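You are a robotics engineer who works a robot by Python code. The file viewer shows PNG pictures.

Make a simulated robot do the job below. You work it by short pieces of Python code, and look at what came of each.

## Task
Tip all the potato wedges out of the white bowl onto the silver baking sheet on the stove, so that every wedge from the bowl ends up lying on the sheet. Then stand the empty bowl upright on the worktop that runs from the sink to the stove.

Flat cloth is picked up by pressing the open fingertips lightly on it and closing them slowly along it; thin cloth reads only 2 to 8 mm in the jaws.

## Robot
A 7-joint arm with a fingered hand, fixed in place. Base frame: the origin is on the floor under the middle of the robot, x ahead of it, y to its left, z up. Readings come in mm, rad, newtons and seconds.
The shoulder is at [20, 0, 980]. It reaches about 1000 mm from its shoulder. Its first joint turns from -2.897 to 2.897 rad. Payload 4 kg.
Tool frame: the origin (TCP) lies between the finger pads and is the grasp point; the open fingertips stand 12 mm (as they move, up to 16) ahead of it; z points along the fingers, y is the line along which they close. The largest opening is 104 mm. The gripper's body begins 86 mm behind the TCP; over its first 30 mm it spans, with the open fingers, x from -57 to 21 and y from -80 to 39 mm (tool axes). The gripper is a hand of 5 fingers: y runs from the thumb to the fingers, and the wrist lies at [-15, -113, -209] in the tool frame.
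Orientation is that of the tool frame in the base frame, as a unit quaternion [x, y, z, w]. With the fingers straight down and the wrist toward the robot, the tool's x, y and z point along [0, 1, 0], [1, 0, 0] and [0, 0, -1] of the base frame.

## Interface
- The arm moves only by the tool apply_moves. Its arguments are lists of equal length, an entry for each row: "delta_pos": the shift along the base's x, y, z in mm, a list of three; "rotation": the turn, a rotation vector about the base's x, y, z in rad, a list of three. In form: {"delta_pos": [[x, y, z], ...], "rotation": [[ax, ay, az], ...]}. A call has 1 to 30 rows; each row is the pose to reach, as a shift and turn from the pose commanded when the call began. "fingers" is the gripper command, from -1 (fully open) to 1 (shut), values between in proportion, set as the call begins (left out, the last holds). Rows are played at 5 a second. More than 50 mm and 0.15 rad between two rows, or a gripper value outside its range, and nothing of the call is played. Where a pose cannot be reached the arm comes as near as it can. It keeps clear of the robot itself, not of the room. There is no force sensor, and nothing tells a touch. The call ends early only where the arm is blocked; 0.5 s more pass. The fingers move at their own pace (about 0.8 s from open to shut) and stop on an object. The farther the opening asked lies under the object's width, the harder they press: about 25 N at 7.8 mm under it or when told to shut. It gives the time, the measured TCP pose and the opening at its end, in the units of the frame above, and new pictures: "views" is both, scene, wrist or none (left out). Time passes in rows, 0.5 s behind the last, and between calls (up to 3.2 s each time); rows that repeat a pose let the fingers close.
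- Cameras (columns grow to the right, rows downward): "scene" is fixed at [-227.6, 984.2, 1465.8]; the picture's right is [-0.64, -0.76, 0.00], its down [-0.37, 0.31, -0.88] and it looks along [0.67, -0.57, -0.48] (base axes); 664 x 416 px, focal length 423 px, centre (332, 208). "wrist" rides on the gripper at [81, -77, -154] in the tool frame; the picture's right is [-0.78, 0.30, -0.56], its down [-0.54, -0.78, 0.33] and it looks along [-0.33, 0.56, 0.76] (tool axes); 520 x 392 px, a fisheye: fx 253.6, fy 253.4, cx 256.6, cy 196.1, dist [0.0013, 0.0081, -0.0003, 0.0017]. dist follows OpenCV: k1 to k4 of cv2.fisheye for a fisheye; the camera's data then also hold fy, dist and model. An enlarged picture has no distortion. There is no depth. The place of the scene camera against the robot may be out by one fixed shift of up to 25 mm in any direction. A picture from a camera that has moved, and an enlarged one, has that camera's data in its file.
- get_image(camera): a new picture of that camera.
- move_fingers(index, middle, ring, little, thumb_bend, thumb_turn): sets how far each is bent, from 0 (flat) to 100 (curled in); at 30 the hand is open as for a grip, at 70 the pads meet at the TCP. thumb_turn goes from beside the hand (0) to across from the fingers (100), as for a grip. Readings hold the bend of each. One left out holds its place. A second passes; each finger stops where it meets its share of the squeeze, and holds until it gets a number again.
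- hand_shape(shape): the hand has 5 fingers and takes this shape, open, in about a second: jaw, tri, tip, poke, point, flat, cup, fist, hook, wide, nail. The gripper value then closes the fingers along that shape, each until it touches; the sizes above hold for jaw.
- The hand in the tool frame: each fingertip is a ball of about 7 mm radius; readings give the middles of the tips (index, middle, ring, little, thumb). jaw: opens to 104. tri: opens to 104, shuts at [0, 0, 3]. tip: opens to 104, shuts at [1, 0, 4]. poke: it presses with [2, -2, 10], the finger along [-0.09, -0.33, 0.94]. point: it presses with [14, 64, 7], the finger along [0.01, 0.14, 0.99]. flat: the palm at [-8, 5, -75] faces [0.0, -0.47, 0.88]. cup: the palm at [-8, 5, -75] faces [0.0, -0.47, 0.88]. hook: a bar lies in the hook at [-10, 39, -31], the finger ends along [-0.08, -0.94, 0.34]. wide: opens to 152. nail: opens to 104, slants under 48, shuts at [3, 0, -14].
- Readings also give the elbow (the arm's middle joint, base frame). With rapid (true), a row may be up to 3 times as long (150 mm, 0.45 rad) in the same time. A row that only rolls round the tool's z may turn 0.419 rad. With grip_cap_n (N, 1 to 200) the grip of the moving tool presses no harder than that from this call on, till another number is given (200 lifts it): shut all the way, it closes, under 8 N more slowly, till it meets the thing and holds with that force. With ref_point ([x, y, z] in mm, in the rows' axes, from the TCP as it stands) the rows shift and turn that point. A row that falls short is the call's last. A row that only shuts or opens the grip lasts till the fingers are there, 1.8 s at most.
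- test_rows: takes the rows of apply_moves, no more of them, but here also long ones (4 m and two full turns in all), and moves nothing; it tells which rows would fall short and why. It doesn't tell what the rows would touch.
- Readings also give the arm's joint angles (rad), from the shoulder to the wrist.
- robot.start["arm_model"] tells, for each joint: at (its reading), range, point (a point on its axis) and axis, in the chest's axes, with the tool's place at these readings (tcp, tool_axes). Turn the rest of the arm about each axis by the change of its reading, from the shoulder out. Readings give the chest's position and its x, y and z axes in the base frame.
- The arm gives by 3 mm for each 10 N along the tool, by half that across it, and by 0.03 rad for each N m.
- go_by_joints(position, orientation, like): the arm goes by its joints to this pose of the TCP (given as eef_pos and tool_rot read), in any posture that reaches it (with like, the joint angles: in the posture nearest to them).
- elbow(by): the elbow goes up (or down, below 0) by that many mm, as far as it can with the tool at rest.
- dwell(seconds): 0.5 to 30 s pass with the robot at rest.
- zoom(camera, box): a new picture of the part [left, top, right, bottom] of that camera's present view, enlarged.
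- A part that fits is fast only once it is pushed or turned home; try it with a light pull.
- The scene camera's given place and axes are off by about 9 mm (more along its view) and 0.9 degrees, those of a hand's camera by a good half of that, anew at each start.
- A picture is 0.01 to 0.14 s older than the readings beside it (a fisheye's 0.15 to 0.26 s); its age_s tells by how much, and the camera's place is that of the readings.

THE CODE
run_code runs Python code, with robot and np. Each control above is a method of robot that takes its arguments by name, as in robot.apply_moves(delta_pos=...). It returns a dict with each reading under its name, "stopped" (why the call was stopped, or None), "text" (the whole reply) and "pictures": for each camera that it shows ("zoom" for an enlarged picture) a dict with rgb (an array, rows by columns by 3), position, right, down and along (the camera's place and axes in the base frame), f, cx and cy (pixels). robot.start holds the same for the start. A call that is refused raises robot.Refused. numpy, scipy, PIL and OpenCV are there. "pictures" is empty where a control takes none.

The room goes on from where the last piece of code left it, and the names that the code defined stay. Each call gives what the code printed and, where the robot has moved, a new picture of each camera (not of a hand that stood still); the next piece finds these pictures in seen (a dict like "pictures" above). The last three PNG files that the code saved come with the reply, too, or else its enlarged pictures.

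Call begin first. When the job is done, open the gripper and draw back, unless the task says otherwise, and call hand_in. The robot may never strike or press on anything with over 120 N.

Request:
begin()

```text
The code runs in /workdir/runs/start0.
time_s: 0.0
eef_pos: [72.8, 344.9, 1230.8]
tool_rot: [0.707, 0.708, 0.0, -0.001]
finger_gap: 103.6
shape: jaw
bend: [30.0, 30.0, 30.0, 30.0, 30.0, 97.0]
fingertips: [[6.6, 58.1, 3.1], [-10.7, 59.2, 3.9], [-27.5, 58.8, 0.2], [-42.8, 56.9, -18.6], [-0.3, -58.9, 1.7]]
joint angles: [-0.56, -0.195, 0.976, 1.447, -0.492, 1.751, 1.424]
elbow: [-41.5, -38.4, 1349.6]
chest position: [0.9, 0.2, 979.4]
chest axes: [[1.0, 0.0004, 0.0], [-0.0004, 1.0, 0.0], [0.0, 0.0, 1.0]]
at 0 s; pictures: scene, wrist
```

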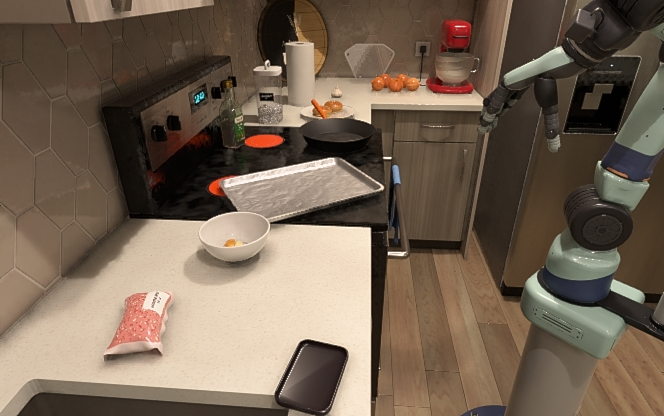

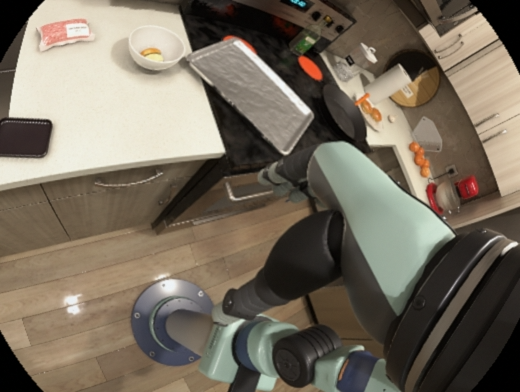

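```python
import pprint
s=robot.start
for k,v in s.items():
    if k not in('pictures','text'): print(k, v)
for k,v in s['pictures'].items():
    print(k,{a:b for a,b in v.items() if a!='rgb'})
z=robot.zoom(camera='scene',box=[180,130,400,280])
z2=robot.zoom(camera='wrist',box=[110,10,220,90])
z3=robot.zoom(camera='scene',box=[190,200,280,270])
for zz in (z,z2,z3): print({a:(b if a!='rgb' else b.shape) for a,b in zz['pictures']['zoom'].items()})
```

```text
stopped None
time_s 0.0
eef_pos [72.8, 344.9, 1230.8]
tool_rot [0.707, 0.708, 0.0, -0.001]
finger_gap 103.6
shape jaw
bend [30.0, 30.0, 30.0, 30.0, 30.0, 97.0]
fingertips [[6.6, 58.1, 3.1], [-10.7, 59.2, 3.9], [-27.5, 58.8, 0.2], [-42.8, 56.9, -18.6], [-0.3, -58.9, 1.7]]
joint angles [-0.56, -0.195, 0.976, 1.447, -0.492, 1.751, 1.424]
elbow [-41.5, -38.4, 1349.6]
chest position [0.9, 0.2, 979.4]
chest axes [[1.0, 0.0004, 0.0], [-0.0004, 1.0, 0.0], [0.0, 0.0, 1.0]]
arm_model {'at': [-0.55938, -0.19513, 0.97546, 1.44723, -0.49253, 1.75039, 1.42489], 'range': [[-2.86234, 2.86234], [-1.46608, 2.05949], [-2.56563, 2.56563], [0.03491, 2.6529], [-2.86234, 2.86234], [-2.00713, 2.00713], [-3.00197, 3.00197]], 'point': [[20.0, 0.0, -190.0], [20.0, 0.0, 0.0], [1.3, -11.7, 111.8], [-42.4, -39.1, 372.8], [-41.7, 79.3, 400.6], [-40.0, 330.8, 459.7], [2.1, 330.8, 403.8]], 'axis': [[0.0, 0.0, -1.0], [-0.5307, 0.8476, 0.0], [-0.1643, -0.1029, 0.981], [-0.986, 0.0441, -0.1605], [0.0064, 0.9735, 0.2287], [-0.7901, 0.1451, -0.5955], [0.6019, 0.0002, -0.7986]], 'slides': [False, False, False, False, False, False, False], 'tcp': [73.5, 345.9, 250.5], 'tool_axes': [[-0.0004, 1.0, 0.0], [1.0, 0.0004, 0.0001], [0.0001, 0.0, -1.0]]}
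scene {'position': array([-227.6,  984.2, 1465.8]), 'right': array([-0.6442, -0.7648,  0.    ]), 'down': array([-0.3655,  0.3079, -0.8784]), 'along': array([ 0.6719, -0.5659, -0.4779]), 'f': 422.7, 'cx': 332.0, 'cy': 208.0, 'age_s': 0.032}
wrist {'position': array([  -4.3,  426.3, 1385.5]), 'right': array([ 0.2968, -0.7756,  0.557 ]), 'down': array([-0.7769, -0.5354, -0.3316]), 'along': array([ 0.5554, -0.3343, -0.7615]), 'f': 253.6, 'cx': 256.6, 'cy': 196.1, 'fy': 253.4, 'dist': array([ 0.0013,  0.0081, -0.0003,  0.0017]), 'model': 'fisheye', 'age_s': 0.199}
{'position': array([-227.6,  984.2, 1465.8]), 'right': array([-0.6442, -0.7648,  0.    ]), 'down': array([-0.3655,  0.3079, -0.8784]), 'along': array([ 0.6719, -0.5659, -0.4779]), 'f': 1172.3, 'cx': 448.5, 'cy': 216.3, 'age_s': 0.032, 'rgb': (416, 664, 3)}
{'position': array([  -4.3,  426.3, 1385.5]), 'right': array([ 0.2968, -0.7756,  0.557 ]), 'down': array([-0.7769, -0.5354, -0.3316]), 'along': array([ 0.5554, -0.3343, -0.7615]), 'f': 775.3, 'cx': 639.4, 'cy': 839.8, 'age_s': 0.199, 'rgb': (520, 520, 3)}
{'position': array([-227.6,  984.2, 1465.8]), 'right': array([-0.6442, -0.7648,  0.    ]), 'down': array([-0.3655,  0.3079, -0.8784]), 'along': array([ 0.6719, -0.5659, -0.4779]), 'f': 2512.0, 'cx': 908.5, 'cy': 47.5, 'age_s': 0.032, 'rgb': (416, 664, 3)}
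at 0 s; pictures: 002_zoom.png, 003_zoom.png, 004_zoom.png
```

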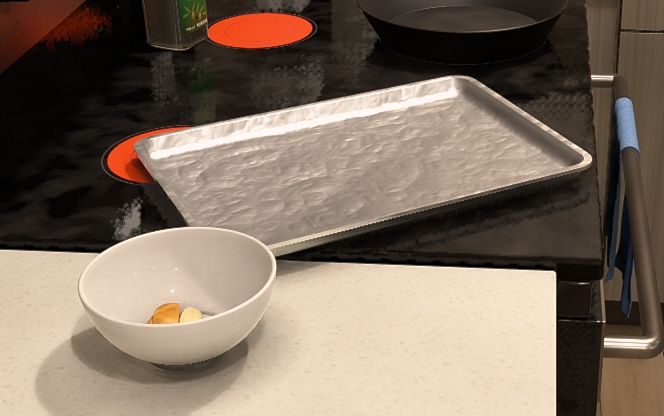

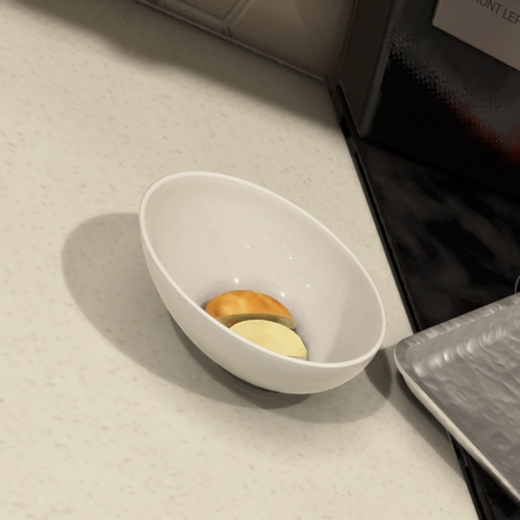

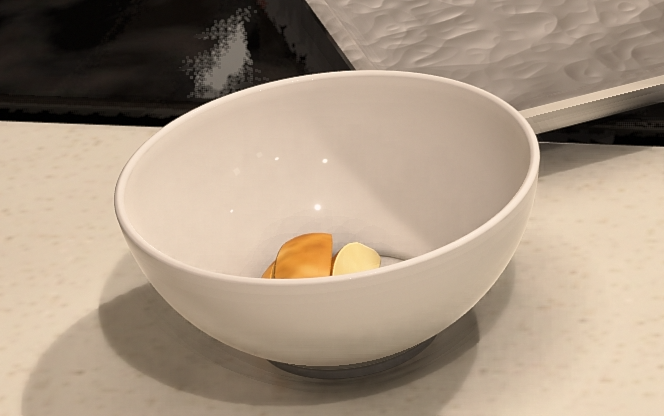

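```python
import cv2
from scipy.spatial.transform import Rotation as Rot
from scipy.optimize import least_squares
from PIL import Image
np.set_printoptions(precision=2,suppress=True,linewidth=150)
def ray(c,u,v):
    if c.get('model')=='fisheye':
        x=(u-c['cx'])/c['f']; y=(v-c['cy'])/c['fy']; td=np.hypot(x,y); t=td; k=c['dist']
        for i in range(10):
            t=td/(1+k[0]*t**2+k[1]*t**4+k[2]*t**6+k[3]*t**8)
        d=np.array([np.sin(t)*x/td,np.sin(t)*y/td,np.cos(t)])
    else:
        d=np.array([(u-c['cx'])/c['f'],(v-c['cy'])/c['f'],1])
    w=d[0]*np.array(c['right'])+d[1]*np.array(c['down'])+d[2]*np.array(c['along'])
    return np.array(c['position']),w/np.linalg.norm(w)
def proj(c,P):
    P=np.atleast_2d(P)-np.array(c['position'])
    x=P@c['right'];y=P@c['down'];z=P@c['along']
    if c.get('model')=='fisheye':
        r=np.hypot(x,y); t=np.arctan2(r,z); k=c['dist']
        td=t*(1+k[0]*t**2+k[1]*t**4+k[2]*t**6+k[3]*t**8)
        return np.c_[c['cx']+c['f']*td*x/r,c['cy']+c['fy']*td*y/r]
    return np.c_[c['cx']+c['f']*x/z,c['cy']+c['f']*y/z]
def onz(c,u,v,z):
    o,d=ray(c,u,v); return o+d*(z-o[2])/d[2]
def tri(*rs):
    A=np.zeros((3,3));b=np.zeros(3)
    for o,d in rs:
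        M=np.eye(3)-np.outer(d,d);A+=M;b+=M@o
    p=np.linalg.solve(A,b)
    return p,[round(float(np.linalg.norm(np.cross(p-o,d))),1) for o,d in rs]
S0=robot.start['pictures']['scene'];W0=robot.start['pictures']['wrist']
Z1=z['pictures']['zoom'];Z2=z2['pictures']['zoom'];Z3=z3['pictures']['zoom']
print('counter corner',tri(ray(S0,370.5,227.5),ray(W0,224,154)))
print('sheet c1',tri(ray(Z1,592,160),ray(W0,285,153)))
print('sheet c2',tri(ray(Z1,463,76),ray(W0,313,116)))
print('sheet c3',tri(ray(Z1,135,143),ray(W0,235,39)))
print('counter back',tri(ray(S0,129,218),ray(Z2,328,82)))
rimS=[(115,200),(135,152),(200,105),(280,78),(370,70),(450,82),(510,108),(538,150),(520,195),(470,235),(400,264),(300,280),(220,278),(160,258),(125,230)]
rimW=[(139,215),(150,186),(190,171),(250,182),(310,212),(360,262),(385,322),(372,354),(325,368),(270,357),(210,322),(160,266)]
def res(p):
    r=[]
    for c,pts in((Z3,rimS),(Z2,rimW)):
        for u,v in pts:
            q=onz(c,u,v,p[2]); r.append(np.hypot(*(q[:2]-p[:2]))-p[3])
    return r
f=least_squares(res,[400,600,980,80]);print(f.x,np.array(res(f.x)))
Image.fromarray(S0['rgb']).resize((1328,832),Image.LANCZOS).save('s0.png')
Image.fromarray(W0['rgb']).resize((1300,980),Image.LANCZOS).save('w0.png')
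```

```text
counter corner (array([382.35, 343.19, 928.9 ]), [5.3, 5.3])
sheet c1 (array([473.  , 209.16, 964.19]), [1.4, 1.4])
sheet c2 (array([743.39, 141.78, 949.58]), [4.2, 4.2])
sheet c3 (array([823.22, 521.51, 947.7 ]), [4.9, 4.9])
counter back (array([830.93, 776.02, 923.36]), [0.3, 0.3])
[499.11 642.08 991.8   74.07] [ 3.5   4.59  5.24  5.15  2.77 -0.45 -0.98 -1.82 -4.43 -5.99 -6.09 -4.96 -1.32  0.48  2.45  2.   -0.43 -3.35 -5.62 -4.62 -6.51 -3.5   0.24  4.94
  8.26  7.37  3.08]
at 0 s; pictures: s0.png, w0.png
```

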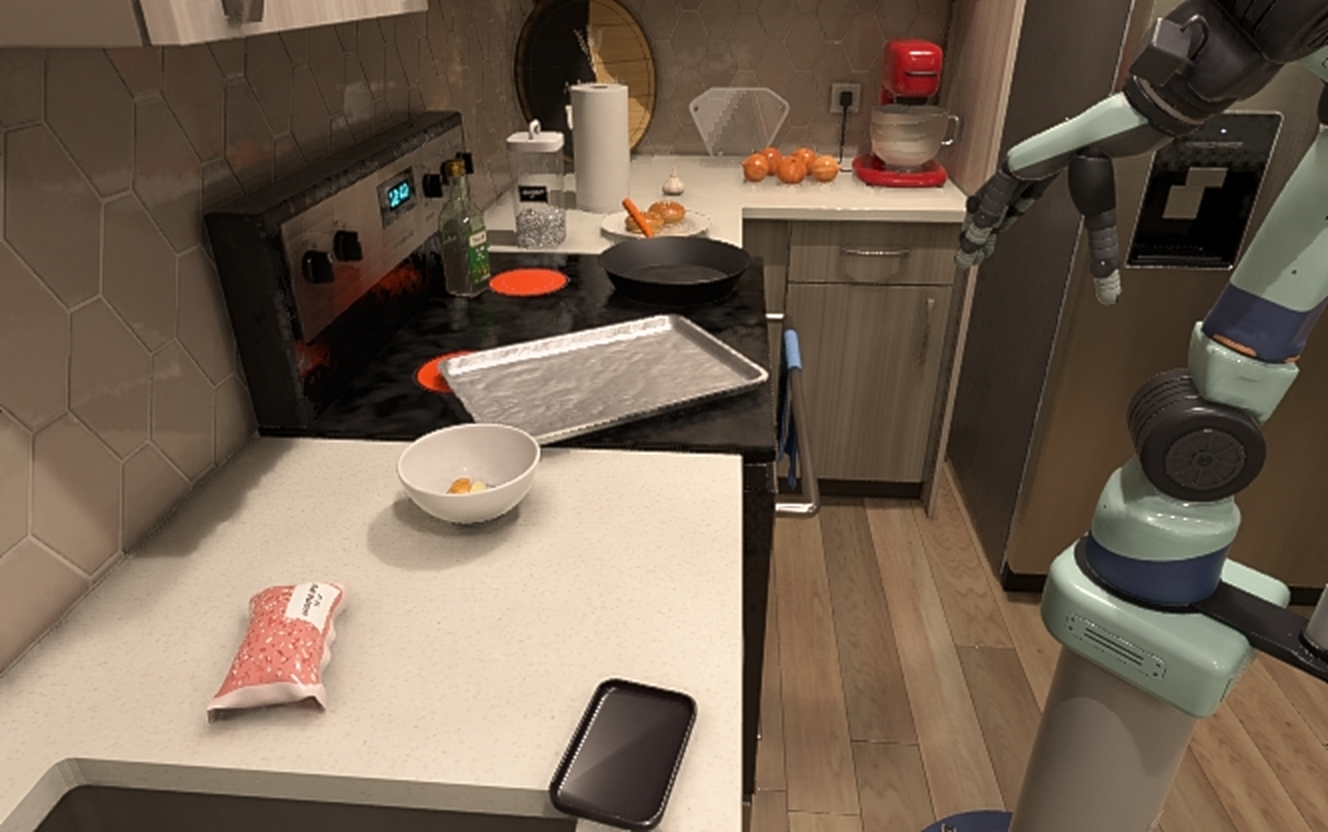

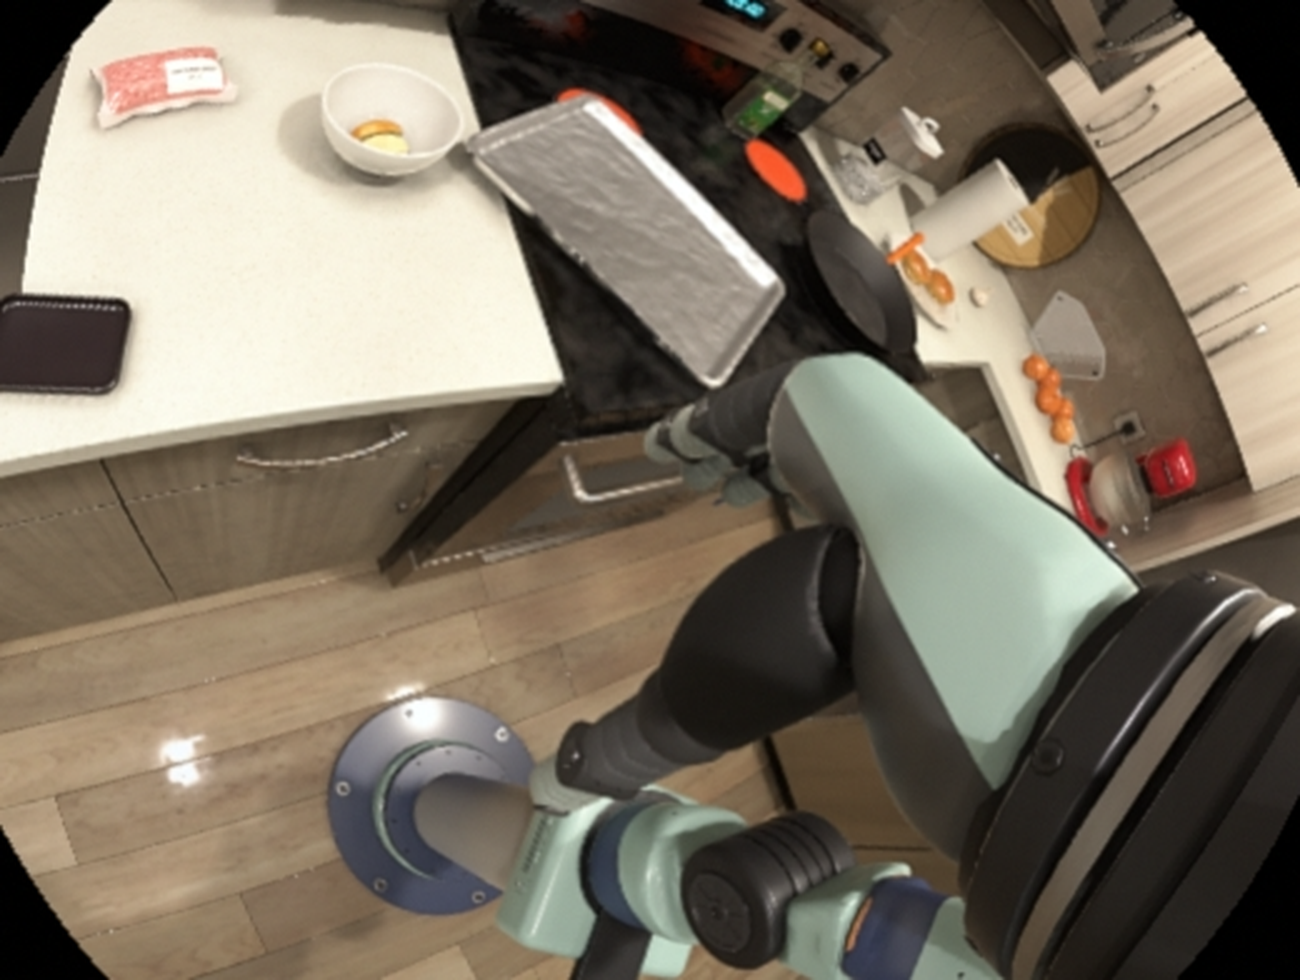

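```python
class St: pass
st=St(); st.p=np.array(robot.start['eef_pos'],float); st.R=Rot.from_quat(robot.start['tool_rot']); st.last=robot.start
def show(r):
    print('t',r['time_s'],'pos',r['eef_pos'],'rot',r['tool_rot'],'gap',r['finger_gap'],'stopped',r['stopped'])
    print('  q',r['joint angles'],'elbow',r['elbow'],'bend',r['bend'])
    print('  err',np.array(r['eef_pos'])-st.p,(Rot.from_quat(r['tool_rot'])*st.R.inv()).as_rotvec().round(3).tolist())
def interp(p0,R0,p1,R1,step=35,astep=0.1,ease=True):
    rv=(R1*R0.inv()).as_rotvec()
    n=max(1,int(np.ceil(max(np.linalg.norm(p1-p0)/step,np.linalg.norm(rv)/astep))))
    ts=np.arange(1,n+1)/n
    if ease and n>=3:
        w=np.r_[0.3,0.7,np.ones(n-1),0.7,0.3]; ts=np.cumsum(w)/w.sum()
    return [(p0+(p1-p0)*t,Rot.from_rotvec(rv*t)*R0) for t in ts]
def rows(poses,p0=None,R0=None):
    p0=st.p if p0 is None else p0; R0=st.R if R0 is None else R0
    return dict(delta_pos=[(p-p0).tolist() for p,R in poses],rotation=[(R*R0.inv()).as_rotvec().tolist() for p,R in poses])
def play(poses,quiet=False,**kw):
    for i in range(0,len(poses),30):
        ch=poses[i:i+30]
        k=dict(kw)
        if i+30<len(poses): k.pop('views',None)
        r=robot.apply_moves(**rows(ch),**k)
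        st.last=r
        st.p,st.R=ch[-1][0].copy(),ch[-1][1]
        e=np.linalg.norm(np.array(r['eef_pos'])-st.p)
        if r['stopped'] or e>12:
            print('!!',r['text']); st.p=np.array(r['eef_pos'],float); st.R=Rot.from_quat(r['tool_rot']); 
            raise RuntimeError('stopped or short')
    if not quiet: show(r)
    return r
def move(p=None,R=None,step=35,astep=0.1,**kw):
    p=st.p if p is None else np.array(p,float); R=st.R if R is None else R
    return play(interp(st.p,st.R,p,R,step,astep),**kw)
def grip(v,n=5,**kw):
    return play([(st.p,st.R)]*n,fingers=v,**kw)
def zoom(cam,box):
    return robot.zoom(camera=cam,box=[int(b) for b in box])['pictures']['zoom']
a=zoom('scene',[460,0,664,160])
r=grip(1.0); print(r['fingertips'])
b=zoom('scene',[460,0,664,160])
r=grip(-0.3); print(r['fingertips'])
c=zoom('scene',[460,0,664,160])
```

```text
t 4.5 pos [73.0, 344.9, 1230.8] rot [0.707, 0.708, 0.0, -0.001] gap 0.0 stopped None
  q [-0.56, -0.195, 0.976, 1.447, -0.492, 1.751, 1.424] elbow [-41.5, -38.4, 1349.6] bend [70.0, 72.0, 71.0, 71.0, 75.0, 100.0]
  err [0.2 0.  0. ] [0.0, 0.0, 0.0]
[[6.0, 3.8, 3.6], [-11.2, 0.7, 3.1], [-26.8, 3.5, -0.3], [-43.2, 5.6, -11.9], [-1.2, -0.4, -0.2]]
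t 6.5 pos [73.0, 344.9, 1230.8] rot [0.707, 0.708, 0.0, -0.001] gap 67.7 stopped None
  q [-0.56, -0.195, 0.976, 1.447, -0.492, 1.751, 1.424] elbow [-41.5, -38.4, 1349.6] bend [44.0, 44.0, 44.0, 44.0, 45.0, 99.0]
  err [0.2 0.  0. ] [0.0, 0.0, 0.0]
[[5.6, 41.4, 4.0], [-11.2, 40.8, 4.6], [-27.0, 41.1, 0.6], [-43.1, 42.8, -11.5], [-0.4, -41.8, 3.5]]
at 7 s; pictures: scene, wrist, 005_zoom.png, 007_zoom.png, 009_zoom.png
```

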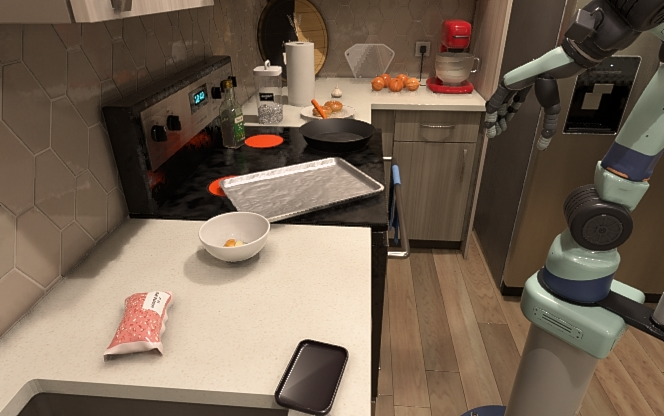

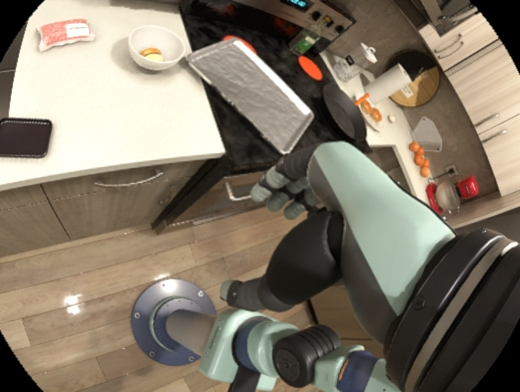

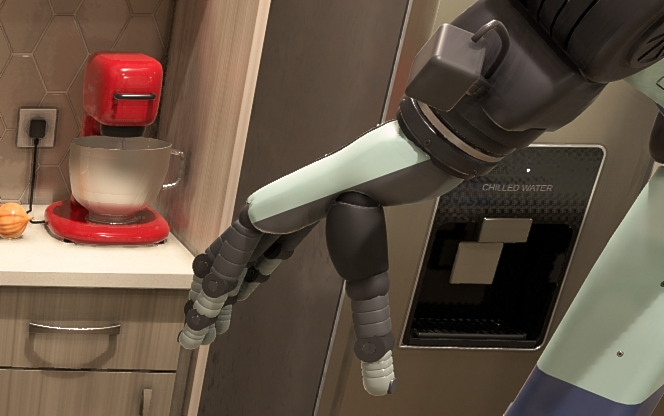

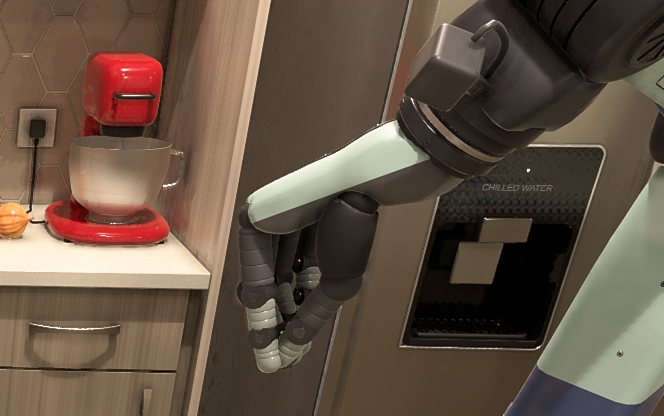

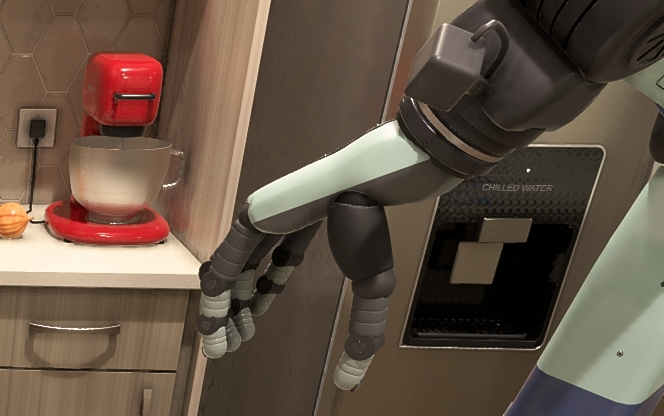

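```python
AM=robot.start['arm_model']; CH=np.array([0,0,980.])
q_at=np.array(AM['at']); PT=np.array(AM['point']); AX=np.array(AM['axis']); AX/=np.linalg.norm(AX,axis=1)[:,None]; RNG=np.array(AM['range'])
R_at=Rot.from_matrix(np.array(AM['tool_axes']).T)
def fk(q,full=False):
    R=Rot.identity(); t=np.zeros(3); pts=[]
    for i in range(7):
        pts.append(R.apply(PT[i])+t+CH)
        Ri=Rot.from_rotvec(AX[i]*(q[i]-q_at[i])); ti=PT[i]-Ri.apply(PT[i])
        t=R.apply(ti)+t; R=R*Ri
    p=R.apply(AM['tcp'])+t+CH
    return (p,R*R_at,np.array(pts)) if full else (p,R*R_at)
print(fk(st.last['joint angles'],True))
Rdown=Rot.from_matrix(np.array([[0,1,0],[1,0,0],[0,0,-1]]).T)
R1=Rot.from_rotvec([0,0,0.6])*Rdown
ps=interp(st.p,st.R,np.array([280,500,1200.]),R1)
print(robot.test_rows(**rows(ps))['text'])
r=move([280,500,1200],R1,views='both'); W1=r['pictures']['wrist']; print(fk(r['joint angles'],True))
Z4=zoom('wrist',[100,50,350,250])
```

```text
(array([  72.97,  345.87, 1230.45]), Rotation.from_matrix(array([[-0.,  1., -0.],
                            [ 1.,  0., -0.],
                            [-0., -0., -1.]])), array([[  20.  ,    0.  ,  790.  ],
       [  20.  ,    0.  ,  980.  ],
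       [   1.32,  -11.7 , 1091.8 ],
       [ -42.33,  -39.11, 1352.81],
       [ -41.77,   79.29, 1380.62],
       [ -40.37,  330.78, 1439.74],
       [   1.69,  330.8 , 1383.81]]))
every row is in reach
fingertips at the last pose, as now bent (base frame): [[311.0, 529.0, 1196.0], [321.0, 515.0, 1196.0], [330.0, 502.0, 1200.0], [340.0, 490.0, 1212.0], [246.0, 477.0, 1197.0]]
t 9.3 pos [281.5, 501.5, 1200.1] rot [0.467, 0.884, 0.0, 0.003] gap 67.7 stopped None
  q [-0.541, 0.305, 0.888, 1.192, -0.695, 1.279, 0.791] elbow [116.9, 58.8, 1342.4] bend [44.0, 44.0, 44.0, 44.0, 45.0, 99.0]
  err [1.5 1.5 0.1] [-0.003, -0.005, -0.001]
(array([ 281.69,  501.02, 1200.89]), Rotation.from_matrix(array([[-0.56,  0.83,  0.01],
                            [ 0.83,  0.56, -0.  ],
                            [-0.  ,  0.01, -1.  ]])), array([[  20.  ,    0.  ,  790.  ],
       [  20.  ,    0.  ,  980.  ],
       [  49.36,   17.65, 1088.68],
       [ 117.86,   58.77, 1342.45],
       [ 142.5 ,  175.91, 1363.95],
       [ 195.05,  424.72, 1409.57],
       [ 230.19,  448.4 , 1353.89]]))
at 9 s; pictures: scene, wrist, 013_zoom.png
```

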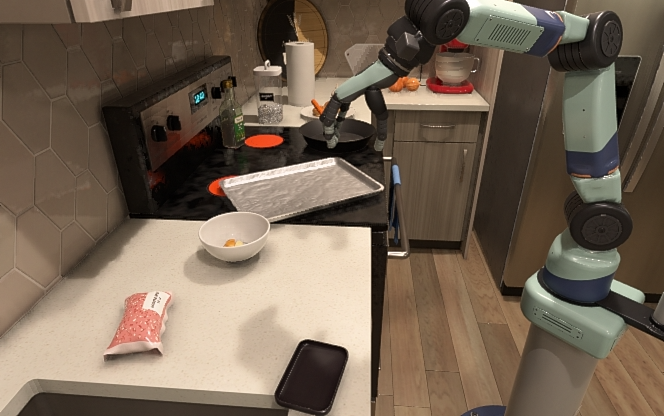

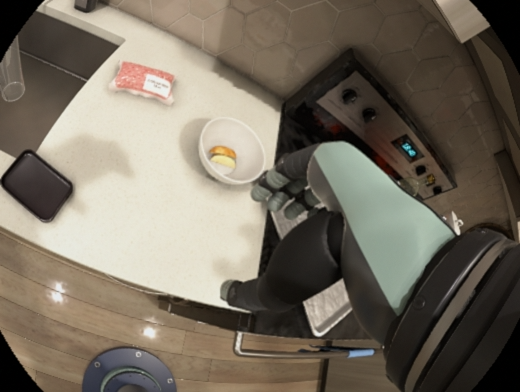

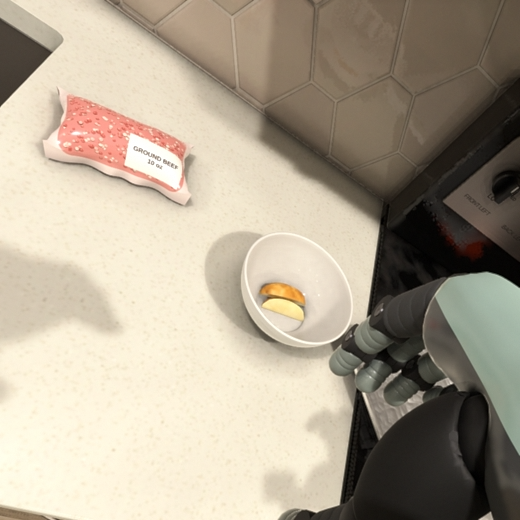

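```python
def zat(cam,c,P,half):
    u,v=proj(c,P)[0]; return zoom(cam,[u-half,v-half,u+half,v+half])
B=np.array([500,642,970.])
A1=zat('wrist',W1,B,48)
r=move([470,560,1130],R1,views='both'); W2=r['pictures']['wrist']
A2=zat('wrist',W2,B,70)
print(A1['f'],A2['f'])
```

```text
t 11.6 pos [470.2, 560.6, 1131.1] rot [0.467, 0.884, -0.001, 0.002] gap 67.7 stopped None
  q [-0.614, 0.735, 0.782, 0.768, -0.843, 1.22, 0.565] elbow [228.8, 146.8, 1262.6] bend [44.0, 44.0, 44.0, 44.0, 45.0, 99.0]
  err [0.2 0.6 1.1] [-0.004, -0.003, -0.001]
1280.3 793.3
at 12 s; pictures: scene, wrist, 015_zoom.png, 017_zoom.png
```

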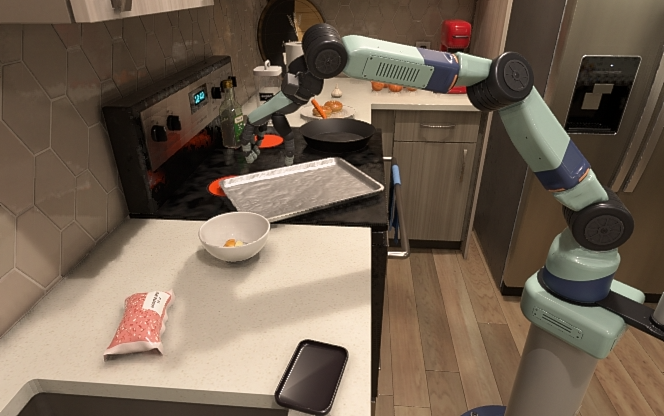

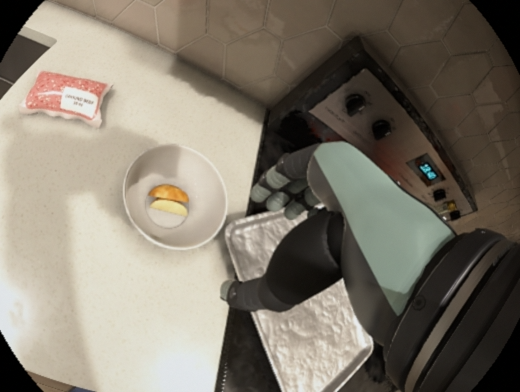

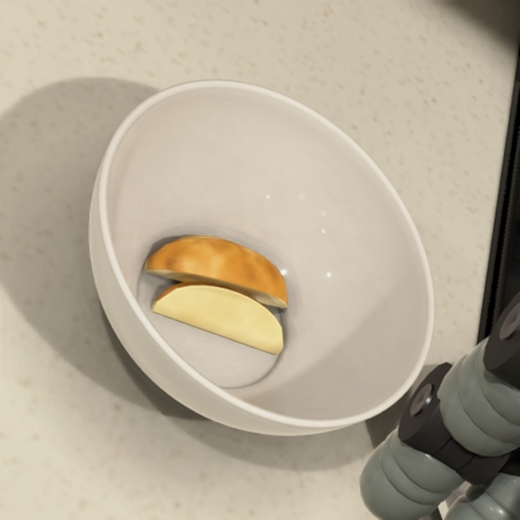

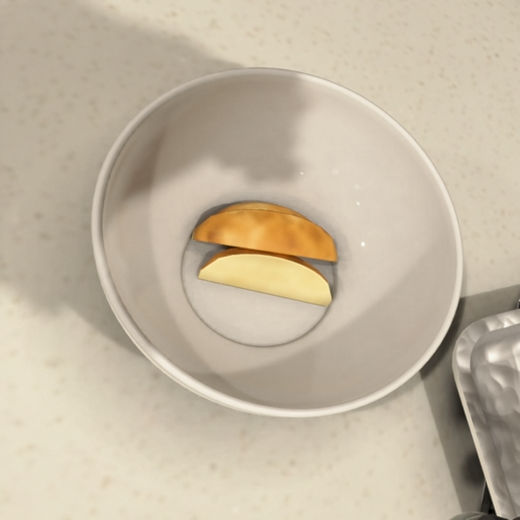

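```python
rimA1=[(212,84),(160,94),(122,130),(103,180),(103,225),(120,278),(160,340),(215,392),(270,417),(320,425),(370,413),(410,380),(431,330),(428,270),(402,205),(350,143),(280,99)]
rimA2=[(260,71),(200,80),(150,108),(113,152),(97,210),(104,270),(135,330),(190,380),(250,408),(300,413),(360,403),(415,370),(450,315),(460,260),(447,200),(410,140),(340,89)]
rimZ2=[(143,215),(152,188),(190,175),(250,185),(310,214),(358,263),(382,322),(370,351),(325,365),(270,354),(212,320),(163,265)]
def fitrim(views,x0=[500,640,990,78]):
    def res(p):
        r=[]
        for c,pts in views:
            for u,v in pts:
                q=onz(c,u,v,p[2]); r.append(np.hypot(*(q[:2]-p[:2]))-p[3])
        return r
    f=least_squares(res,x0); return f.x,np.array(res(f.x))
print(fitrim([(A1,rimA1),(A2,rimA2)]))
print(fitrim([(A1,rimA1),(A2,rimA2),(Z2,rimZ2)]))
print('wedge',tri(ray(A1,153,311),ray(A2,198,278)),tri(ray(A1,278,354),ray(A2,328,306)),tri(ray(A1,145,268),ray(A2,193,238)),tri(ray(A1,286,308),ray(A2,337,263)))
print('counter back',tri(ray(Z4,384,204),ray(Z2,328,82),ray(W2,267,108)))
fl=[(183,270),(195,312),(225,339),(260,346),(300,336),(325,312),(336,280)]
for zz in (920,930): print([onz(A2,u,v,zz) for u,v in fl])
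C2=zoom('wrist',[140,170,200,230])
C3=zoom('wrist',[200,190,400,390])
```

```text
(array([504.79, 650.14, 976.88,  74.5 ]), array([ 0.65,  1.26,  0.2 ,  0.26,  0.42, -0.17, -0.48,  0.79,  0.37,  0.43, -0.23, -0.29,  0.39,  0.42,  0.63,  0.13, -0.  , -0.06, -0.05, -0.36,
       -0.25, -0.58, -0.72, -0.68, -0.53,  0.4 ,  0.09,  0.31,  0.46, -0.38, -0.39, -1.1 , -0.72, -0.22]))
(array([501.65, 647.85, 982.68,  73.22]), array([ 0.9 ,  2.19,  1.76,  2.21,  2.53,  1.98,  1.48,  2.31,  1.39,  0.88, -0.46, -1.24, -1.15, -1.42, -1.2 , -1.26, -0.6 ,  0.93,  0.82,  0.3 ,
        0.11, -0.58, -1.06, -1.37, -1.52, -0.78, -1.16, -0.92, -0.6 , -1.09, -0.71, -0.95, -0.11,  0.72, -3.34, -1.98, -1.94,  0.11,  4.65,  2.25,
        1.66,  1.1 ,  0.7 ,  0.97, -1.43, -5.08]))
wedge (array([478.67, 659.55, 917.33]), [0.2, 0.2]) (array([526.66, 623.73, 918.3 ]), [0.4, 0.4]) (array([484.22, 677.54, 919.09]), [0.5, 0.5]) (array([538.65, 640.75, 923.91]), [0.4, 0.4])
counter back (array([837.11, 781.19, 918.26]), [3.1, 2.7, 3.2])
[array([473.7 , 664.61, 920.  ]), array([470.01, 645.14, 920.  ]), array([476.04, 628.83, 920.  ]), array([488.24, 619.43, 920.  ]), array([506.82, 615.79, 920.  ]), array([523.24, 621.15, 920.  ]), array([536.02, 633.3 , 920.  ])]
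[array([470.58, 662.42, 930.  ]), array([466.99, 643.48, 930.  ]), array([472.85, 627.62, 930.  ]), array([484.72, 618.49, 930.  ]), array([502.79, 614.95, 930.  ]), array([518.75, 620.16, 930.  ]), array([531.18, 631.97, 930.  ])]
at 12 s; pictures: 019_zoom.png, 020_zoom.png
```

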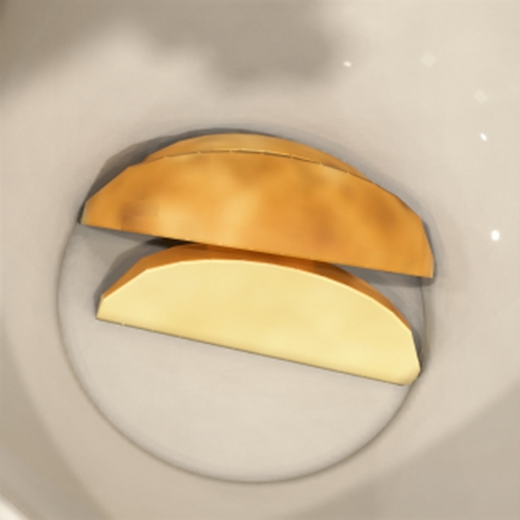

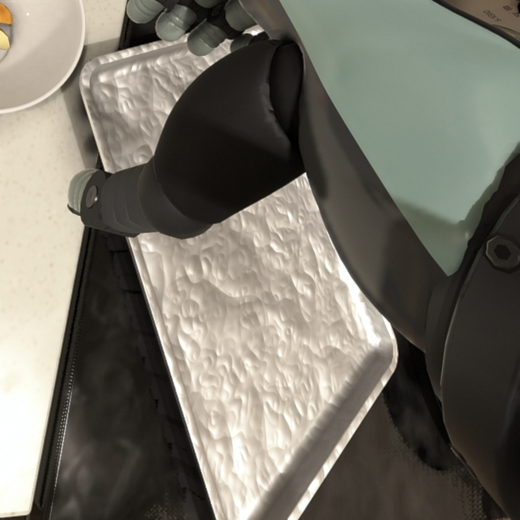

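```python
def Ryaw(a): return Rot.from_rotvec([0,0,np.radians(a)])
r2=st.last
r3=move([560,230,1180],Ryaw(20)*Rdown,views='both'); W3=r3['pictures']['wrist']
A3=zat('wrist',W3,np.array([640,380,940.]),125)
A3b=zat('wrist',W3,B,45)
r4=move([400,560,1150],Ryaw(-35)*Rdown,views='both'); W4=r4['pictures']['wrist']
A4b=zat('wrist',W4,B,65)
```

```text
t 14.6 pos [561.2, 230.2, 1179.6] rot [0.573, 0.82, -0.002, -0.001] gap 67.7 stopped None
  q [0.229, 0.346, 0.876, 1.204, -0.421, 1.08, 0.258] elbow [145.8, -27.2, 1337.8] bend [44.0, 44.0, 44.0, 44.0, 45.0, 99.0]
  err [ 1.2  0.2 -0.4] [-0.002, 0.004, 0.002]
Traceback (most recent call last):
  File "code7", line 6, in <module>
    A3b=zat('wrist',W3,B,45)
  File "code5", line 3, in zat
    u,v=proj(c,P)[0]; return zoom(cam,[u-half,v-half,u+half,v+half])
                             ~~~~^^^^^^^^^^^^^^^^^^^^^^^^^^^^^^^^^^^
  File "code3", line 38, in zoom
    return robot.zoom(camera=cam,box=[int(b) for b in box])['pictures']['zoom']
           ~~~~~~~~~~^^^^^^^^^^^^^^^^^^^^^^^^^^^^^^^^^^^^^^
Refused: -34 is not a number from 0 to 520
at 15 s; pictures: scene, wrist, 022_zoom.png
```

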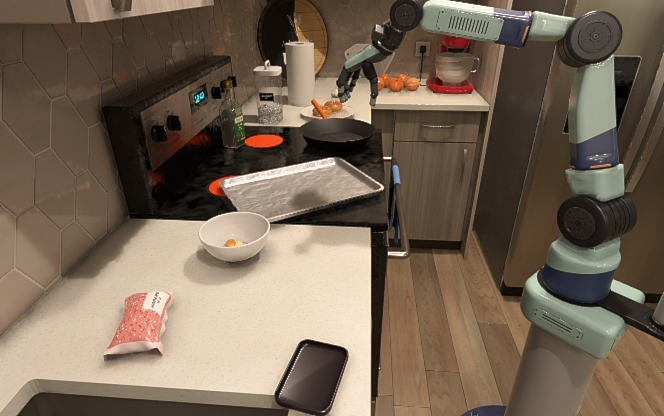

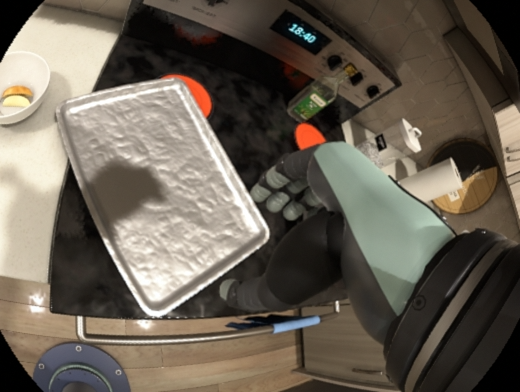

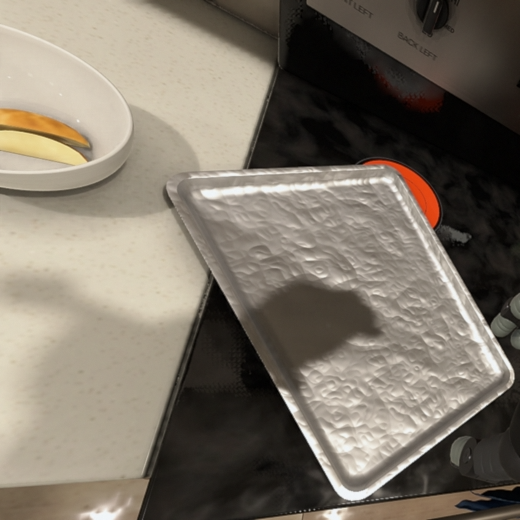

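```python
def zat(cam,c,P,half):
    u,v=proj(c,P)[0]; W,H=(520,392) if cam=='wrist' else (664,416)
    u=np.clip(u,half,W-half); v=np.clip(v,half,H-half)
    return zoom(cam,[u-half,v-half,u+half,v+half])
ps=interp(st.p,st.R,np.array([400,620,1150.]),Ryaw(-15)*Rdown)
print(robot.test_rows(**rows(ps))['text'])
r4=move([400,620,1150],Ryaw(-15)*Rdown,views='both'); W4=r4['pictures']['wrist']
A4b=zat('wrist',W4,B,65)
A4=zat('wrist',W4,np.array([640,420,940.]),110)
```

```text
would fall short: row 14, 15, 16 (row 14: joint 4 at its end (1 is at the shoulder); short by 7.0 mm and 0.017 rad; no clear posture reaches the last pose from here; it does with the tool turned by [0.506, -0.14, 0.0] rad about the base axes)
fingertips at the last pose, as now bent (base frame): [[442.0, 616.0, 1146.0], [437.0, 600.0, 1146.0], [433.0, 584.0, 1150.0], [431.0, 568.0, 1162.0], [360.0, 632.0, 1147.0]]
!! time_s: 18.1
eef_pos: [415.2, 585.5, 1151.9]
tool_rot: [0.776, 0.63, 0.003, 0.0]
finger_gap: 67.7
shape: jaw
bend: [44.0, 44.0, 44.0, 44.0, 45.0, 99.0]
fingertips: [[5.6, 41.4, 4.0], [-11.2, 40.8, 4.6], [-27.0, 41.1, 0.6], [-43.1, 42.8, -11.5], [-0.4, -41.8, 3.5]]
joint angles: [-1.114, 1.018, 0.497, 0.063, -1.138, 1.838, 1.101]
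elbow: [164.5, 292.4, 1181.7]
out of reach, approached as far as the arm can: row 14 (row 14: joint 4 at its end (1 is at the shoulder); short by 8.0 mm and 0.017 rad)
joints allow a turn about the tool's z of: [0.0, -2.094]
chest position: [0.8, 0.2, 979.4]
chest axes: [[1.0, 0.0001, 0.0], [-0.0001, 1.0, 0.0001], [0.0, -0.0001, 1.0]]
Traceback (most recent call last):
  File "code8", line 8, in <module>
    r4=move([400,620,1150],Ryaw(-15)*Rdown,views='both'); W4=r4['pictures']['wrist']
  File "code3", line 34, in move
    return play(interp(st.p,st.R,p,R,step,astep),**kw)
  File "code3", line 29, in play
    raise RuntimeError('stopped or short')
RuntimeError: stopped or short
at 18 s; pictures: scene, wrist
```

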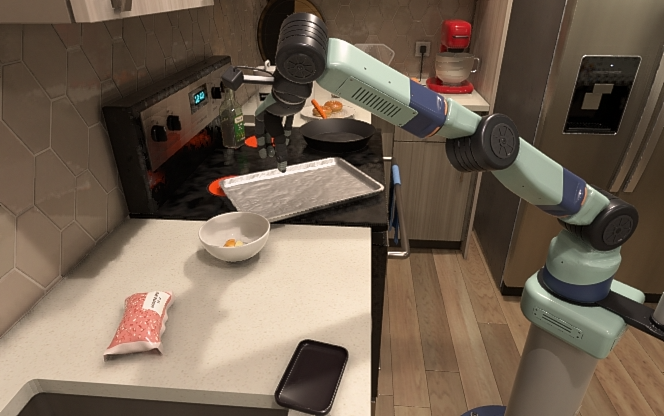

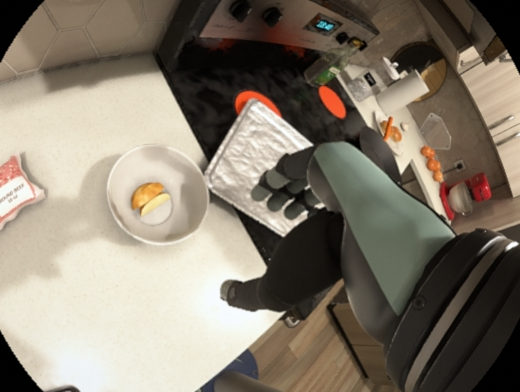

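```python
r4=st.last; W4=seen['wrist']
A4b=zat('wrist',W4,B,65)
A4=zat('wrist',W4,np.array([690,540,940.]),70)
def move(p=None,R=None,step=35,astep=0.1,**kw):
    p=st.p if p is None else np.array(p,float); R=st.R if R is None else R
    ps=interp(st.p,st.R,p,R,step,astep)
    sub=ps if len(ps)<=30 else [ps[i] for i in np.linspace(0,len(ps)-1,30).round().astype(int)]
    t=robot.test_rows(**rows(sub))['text']
    if 'every row is in reach' not in t: print(t); raise RuntimeError('not in reach; nothing moved')
    return play(ps,**kw)
```

```text
at 18 s; pictures: 027_zoom.png, 028_zoom.png
```

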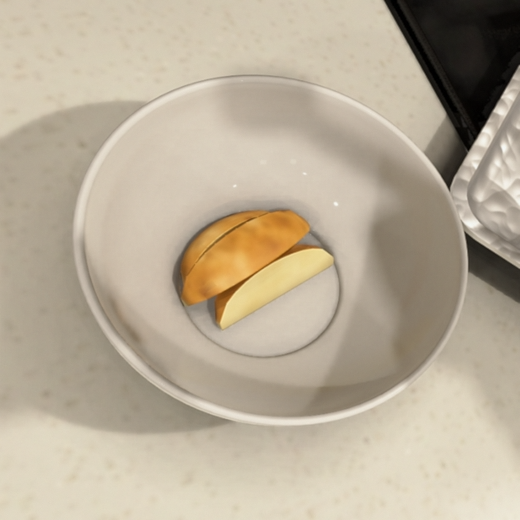

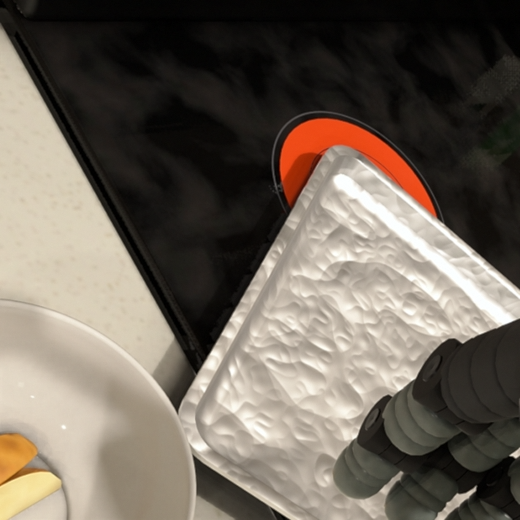

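```python
rimA4=[(245,79),(180,92),(125,128),(92,172),(79,230),(90,290),(130,352),(190,398),(250,417),(290,421),(350,411),(410,379),(448,330),(465,270),(455,210),(420,155),(370,112),(310,86)]
rimA3=[(5,28),(50,42),(90,67),(118,97),(131,128),(115,155),(70,170),(15,172)]
def corr(c,x):
    M=np.array([c['right'],c['down'],c['along']]).T
    M2=M@Rot.from_rotvec(x[:3]).as_matrix()
    d=dict(c); d['right'],d['down'],d['along']=M2.T; d['position']=np.array(c['position'])+M@x[3:6]; return d
feats={'w1':[(A1,153,311),(A2,198,278),(C2,96,319),(A4b,222,329)],
 'w3':[(A1,145,268),(A2,193,238),(C2,80,222),(A4b,185,305)],
 'w4':[(A1,286,308),(A2,337,263),(C2,434,278),(A4b,311,228)],
 'cback':[(Z4,384,204),(Z2,328,82),(W2,267,108),(A3,277,66),(W4,155,54.5)],
 'cfront':[(W0,224,154),(A3,143,478),(W4,285,311)],
 'c4':[(Z2,395,346),(A2,459,335),(A3,168,182),(A4,180,413),(C3,84,62)],
 'c3':[(A3,391,168),(A4,338,146),(W0,235,39)],
 'c2':[(A3,514,376),(W0,313,116),(C3,397,345)],
 'c1':[(A3,351,499),(W0,285,153)],
}
wt={'w1':1,'w3':1,'w4':1,'cback':.4,'cfront':.4,'c4':.4,'c3':.4,'c2':.3,'c1':.3}
names=list(feats)
rv=[(A1,rimA1),(A2,rimA2),(Z2,rimZ2),(A4b,rimA4),(A3,rimA3)]
def res(x):
    r=list(x[:3]/0.009)+list(x[3:6]/4.)
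    p=x[6:10]
    for c,pts in rv:
        cc=corr(c,x)
        for u,v in pts:
            q=onz(cc,u,v,p[2]); r.append((np.hypot(*(q[:2]-p[:2]))-p[3])*0.6)
    for i,n in enumerate(names):
        P=x[10+3*i:13+3*i]
        for c,u,v in feats[n]:
            o,d=ray(corr(c,x),u,v); r+=list(np.cross(P-o,d)*wt[n])
    return np.array(r)
x0=np.r_[np.zeros(6),504,649,979,74.5,np.concatenate([tri(*[ray(c,u,v) for c,u,v in feats[n]])[0] for n in names])]
f=least_squares(res,x0,x_scale=np.r_[[.01]*3,np.ones(len(x0)-3)]); XC=f.x[:6]
print(XC[:3].round(4).tolist(),XC[3:6],f.x[6:10],np.sqrt(np.mean(f.fun**2)))
for i,n in enumerate(names): print(n,f.x[10+3*i:13+3*i],tri(*[ray(corr(c,XC),u,v) for c,u,v in feats[n]])[1])
FP={n:f.x[10+3*i:13+3*i] for i,n in enumerate(names)}; BR=f.x[6:10]
cov=np.linalg.inv(f.jac.T@f.jac); print(np.sqrt(np.diag(cov))[:10])
```

```text
[-0.0055, -0.0036, 0.0006] [ 0.74  3.6  -1.41] [499.42 644.59 978.72  73.61] 1.126346492756132
w1 [475.1  654.74 915.42] [0.2, 0.5, 0.2, 0.5]
w3 [479.93 672.44 918.22] [0.2, 0.9, 0.1, 0.8]
w4 [533.78 635.24 924.3 ] [0.9, 0.7, 1.4, 1.3]
cback [822.26 769.69 915.18] [2.8, 6.0, 10.3, 26.9, 8.2]
cfront [385.53 338.3  901.02] [4.5, 1.9, 5.8]
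c4 [567.04 576.33 942.29] [2.2, 1.4, 7.6, 5.5, 2.8]
c3 [823.29 519.08 938.36] [1.2, 3.1, 3.4]
c2 [756.38 133.44 930.34] [3.3, 3.6, 4.0]
c1 [482.61 197.3  945.  ] [1.2, 1.2]
[0.   0.   0.   2.38 1.54 3.11 0.73 0.68 4.13 0.23]
at 18 s; pictures: none, as the robot has not moved
```

```python
feats['cback']=[(Z4,384,204),(Z2,328,82),(W2,267,108)]
f=least_squares(res,x0,x_scale=np.r_[[.01]*3,np.ones(len(x0)-3)],loss='soft_l1'); XC=f.x[:6]
print(XC[:3].round(4).tolist(),XC[3:6],f.x[6:10],np.sqrt(np.mean(f.fun**2)))
for i,n in enumerate(names): print(n,f.x[10+3*i:13+3*i],tri(*[ray(corr(c,XC),u,v) for c,u,v in feats[n]])[1])
FP={n:f.x[10+3*i:13+3*i] for i,n in enumerate(names)}; BR=f.x[6:10]
# fingertip check in wrist view
def tips(r): return Rot.from_quat(r['tool_rot']).apply(np.array(r['fingertips']))+np.array(r['eef_pos'])
T=zoom('wrist',[200,150,360,320])
im=cv2.resize(T['rgb'],None,fx=2,fy=2)
for c,col in ((T,(255,0,0)),(corr(T,XC),(0,255,0))):
    for P,(u,v) in zip(tips(r4),proj(c,tips(r4))):
        cv2.circle(im,(int(2*u),int(2*v)),int(2*7*c['f']/np.linalg.norm(P-c['position'])),col,1)
Image.fromarray(im).save('a.png')
# foot of bowl from the scene camera: align the scene cam by rim
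def res2(x):
    cc=corr(Z3,x); r=list(x[:3]/0.016)+list(x[3:]/15)
    for u,v in [(119,200),(138,154),(201,108),(280,81),(370,73),(450,85),(508,110),(535,150),(518,193),(468,232),(400,261),(300,277),(220,275),(162,256),(128,229)]:
        q=onz(cc,u,v,BR[2]); r.append(np.hypot(*(q[:2]-BR[:2]))-BR[3])
    for n,(c,u,v) in {'c1':(Z1,590,164),'c2':(Z1,463,76),'c3':(Z1,135,143),'cfront':(S0,370.5,227.5),'cback':(S0,129,218)}.items():
        o,d=ray(corr(c,x),u,v); r+=list(np.cross(FP[n]-o,d)*.3)
    return np.array(r)
g=least_squares(res2,np.zeros(6),x_scale=[.01]*3+[1]*3,loss='soft_l1'); XS=g.x; print(XS,g.fun)
im=cv2.resize(Z3['rgb'],None,fx=2,fy=2); an=np.linspace(0,2*np.pi,100)
for rad,zz in ((BR[3],BR[2]),(33,908),(35,915),(50,930),(62,945),(70,960)):
    pts=proj(corr(Z3,XS),np.c_[BR[0]+rad*np.cos(an),BR[1]+rad*np.sin(an),np.full(100,zz)])
    cv2.polylines(im,[(pts*2).astype(np.int32)],False,(255,0,0),1)
Image.fromarray(im).save('b.png')
```

```text
[-0.0046, -0.0, -0.002] [-0.95  3.23 -2.23] [499.7  645.35 978.    73.83] 0.6633928054200435
w1 [474.69 655.05 916.32] [0.1, 0.3, 0.0, 0.3]
w3 [479.43 672.73 919.16] [0.2, 0.7, 0.1, 0.5]
w4 [533.08 635.68 925.69] [0.8, 0.6, 1.2, 1.1]
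cback [844.66 782.01 907.71] [3.3, 0.9, 2.8]
cfront [386.09 337.91 901.03] [4.3, 1.8, 5.6]
c4 [567.11 577.23 942.69] [2.2, 1.3, 8.4, 5.9, 2.8]
c3 [822.59 519.94 939.5 ] [0.9, 3.5, 3.2]
c2 [755.42 134.99 933.31] [3.3, 3.5, 4.3]
c1 [482.54 198.08 946.98] [1.3, 1.3]
[ 0.01 -0.01  0.01 11.19 23.27 -6.17] [ 0.54 -0.49  0.36  0.75  1.55 -0.41 -0.07 -0.23  0.11  0.57 -0.8  -2.06 -0.05  1.7   0.87 -0.46 -0.55 -1.3   0.32  0.18  0.39  1.52  1.53 -0.19
 -0.91 -0.71 -0.61  0.26 -0.88  1.34 -1.96 -2.11  0.24 -0.39  0.58 -1.01]
at 18 s; pictures: a.png, b.png
```

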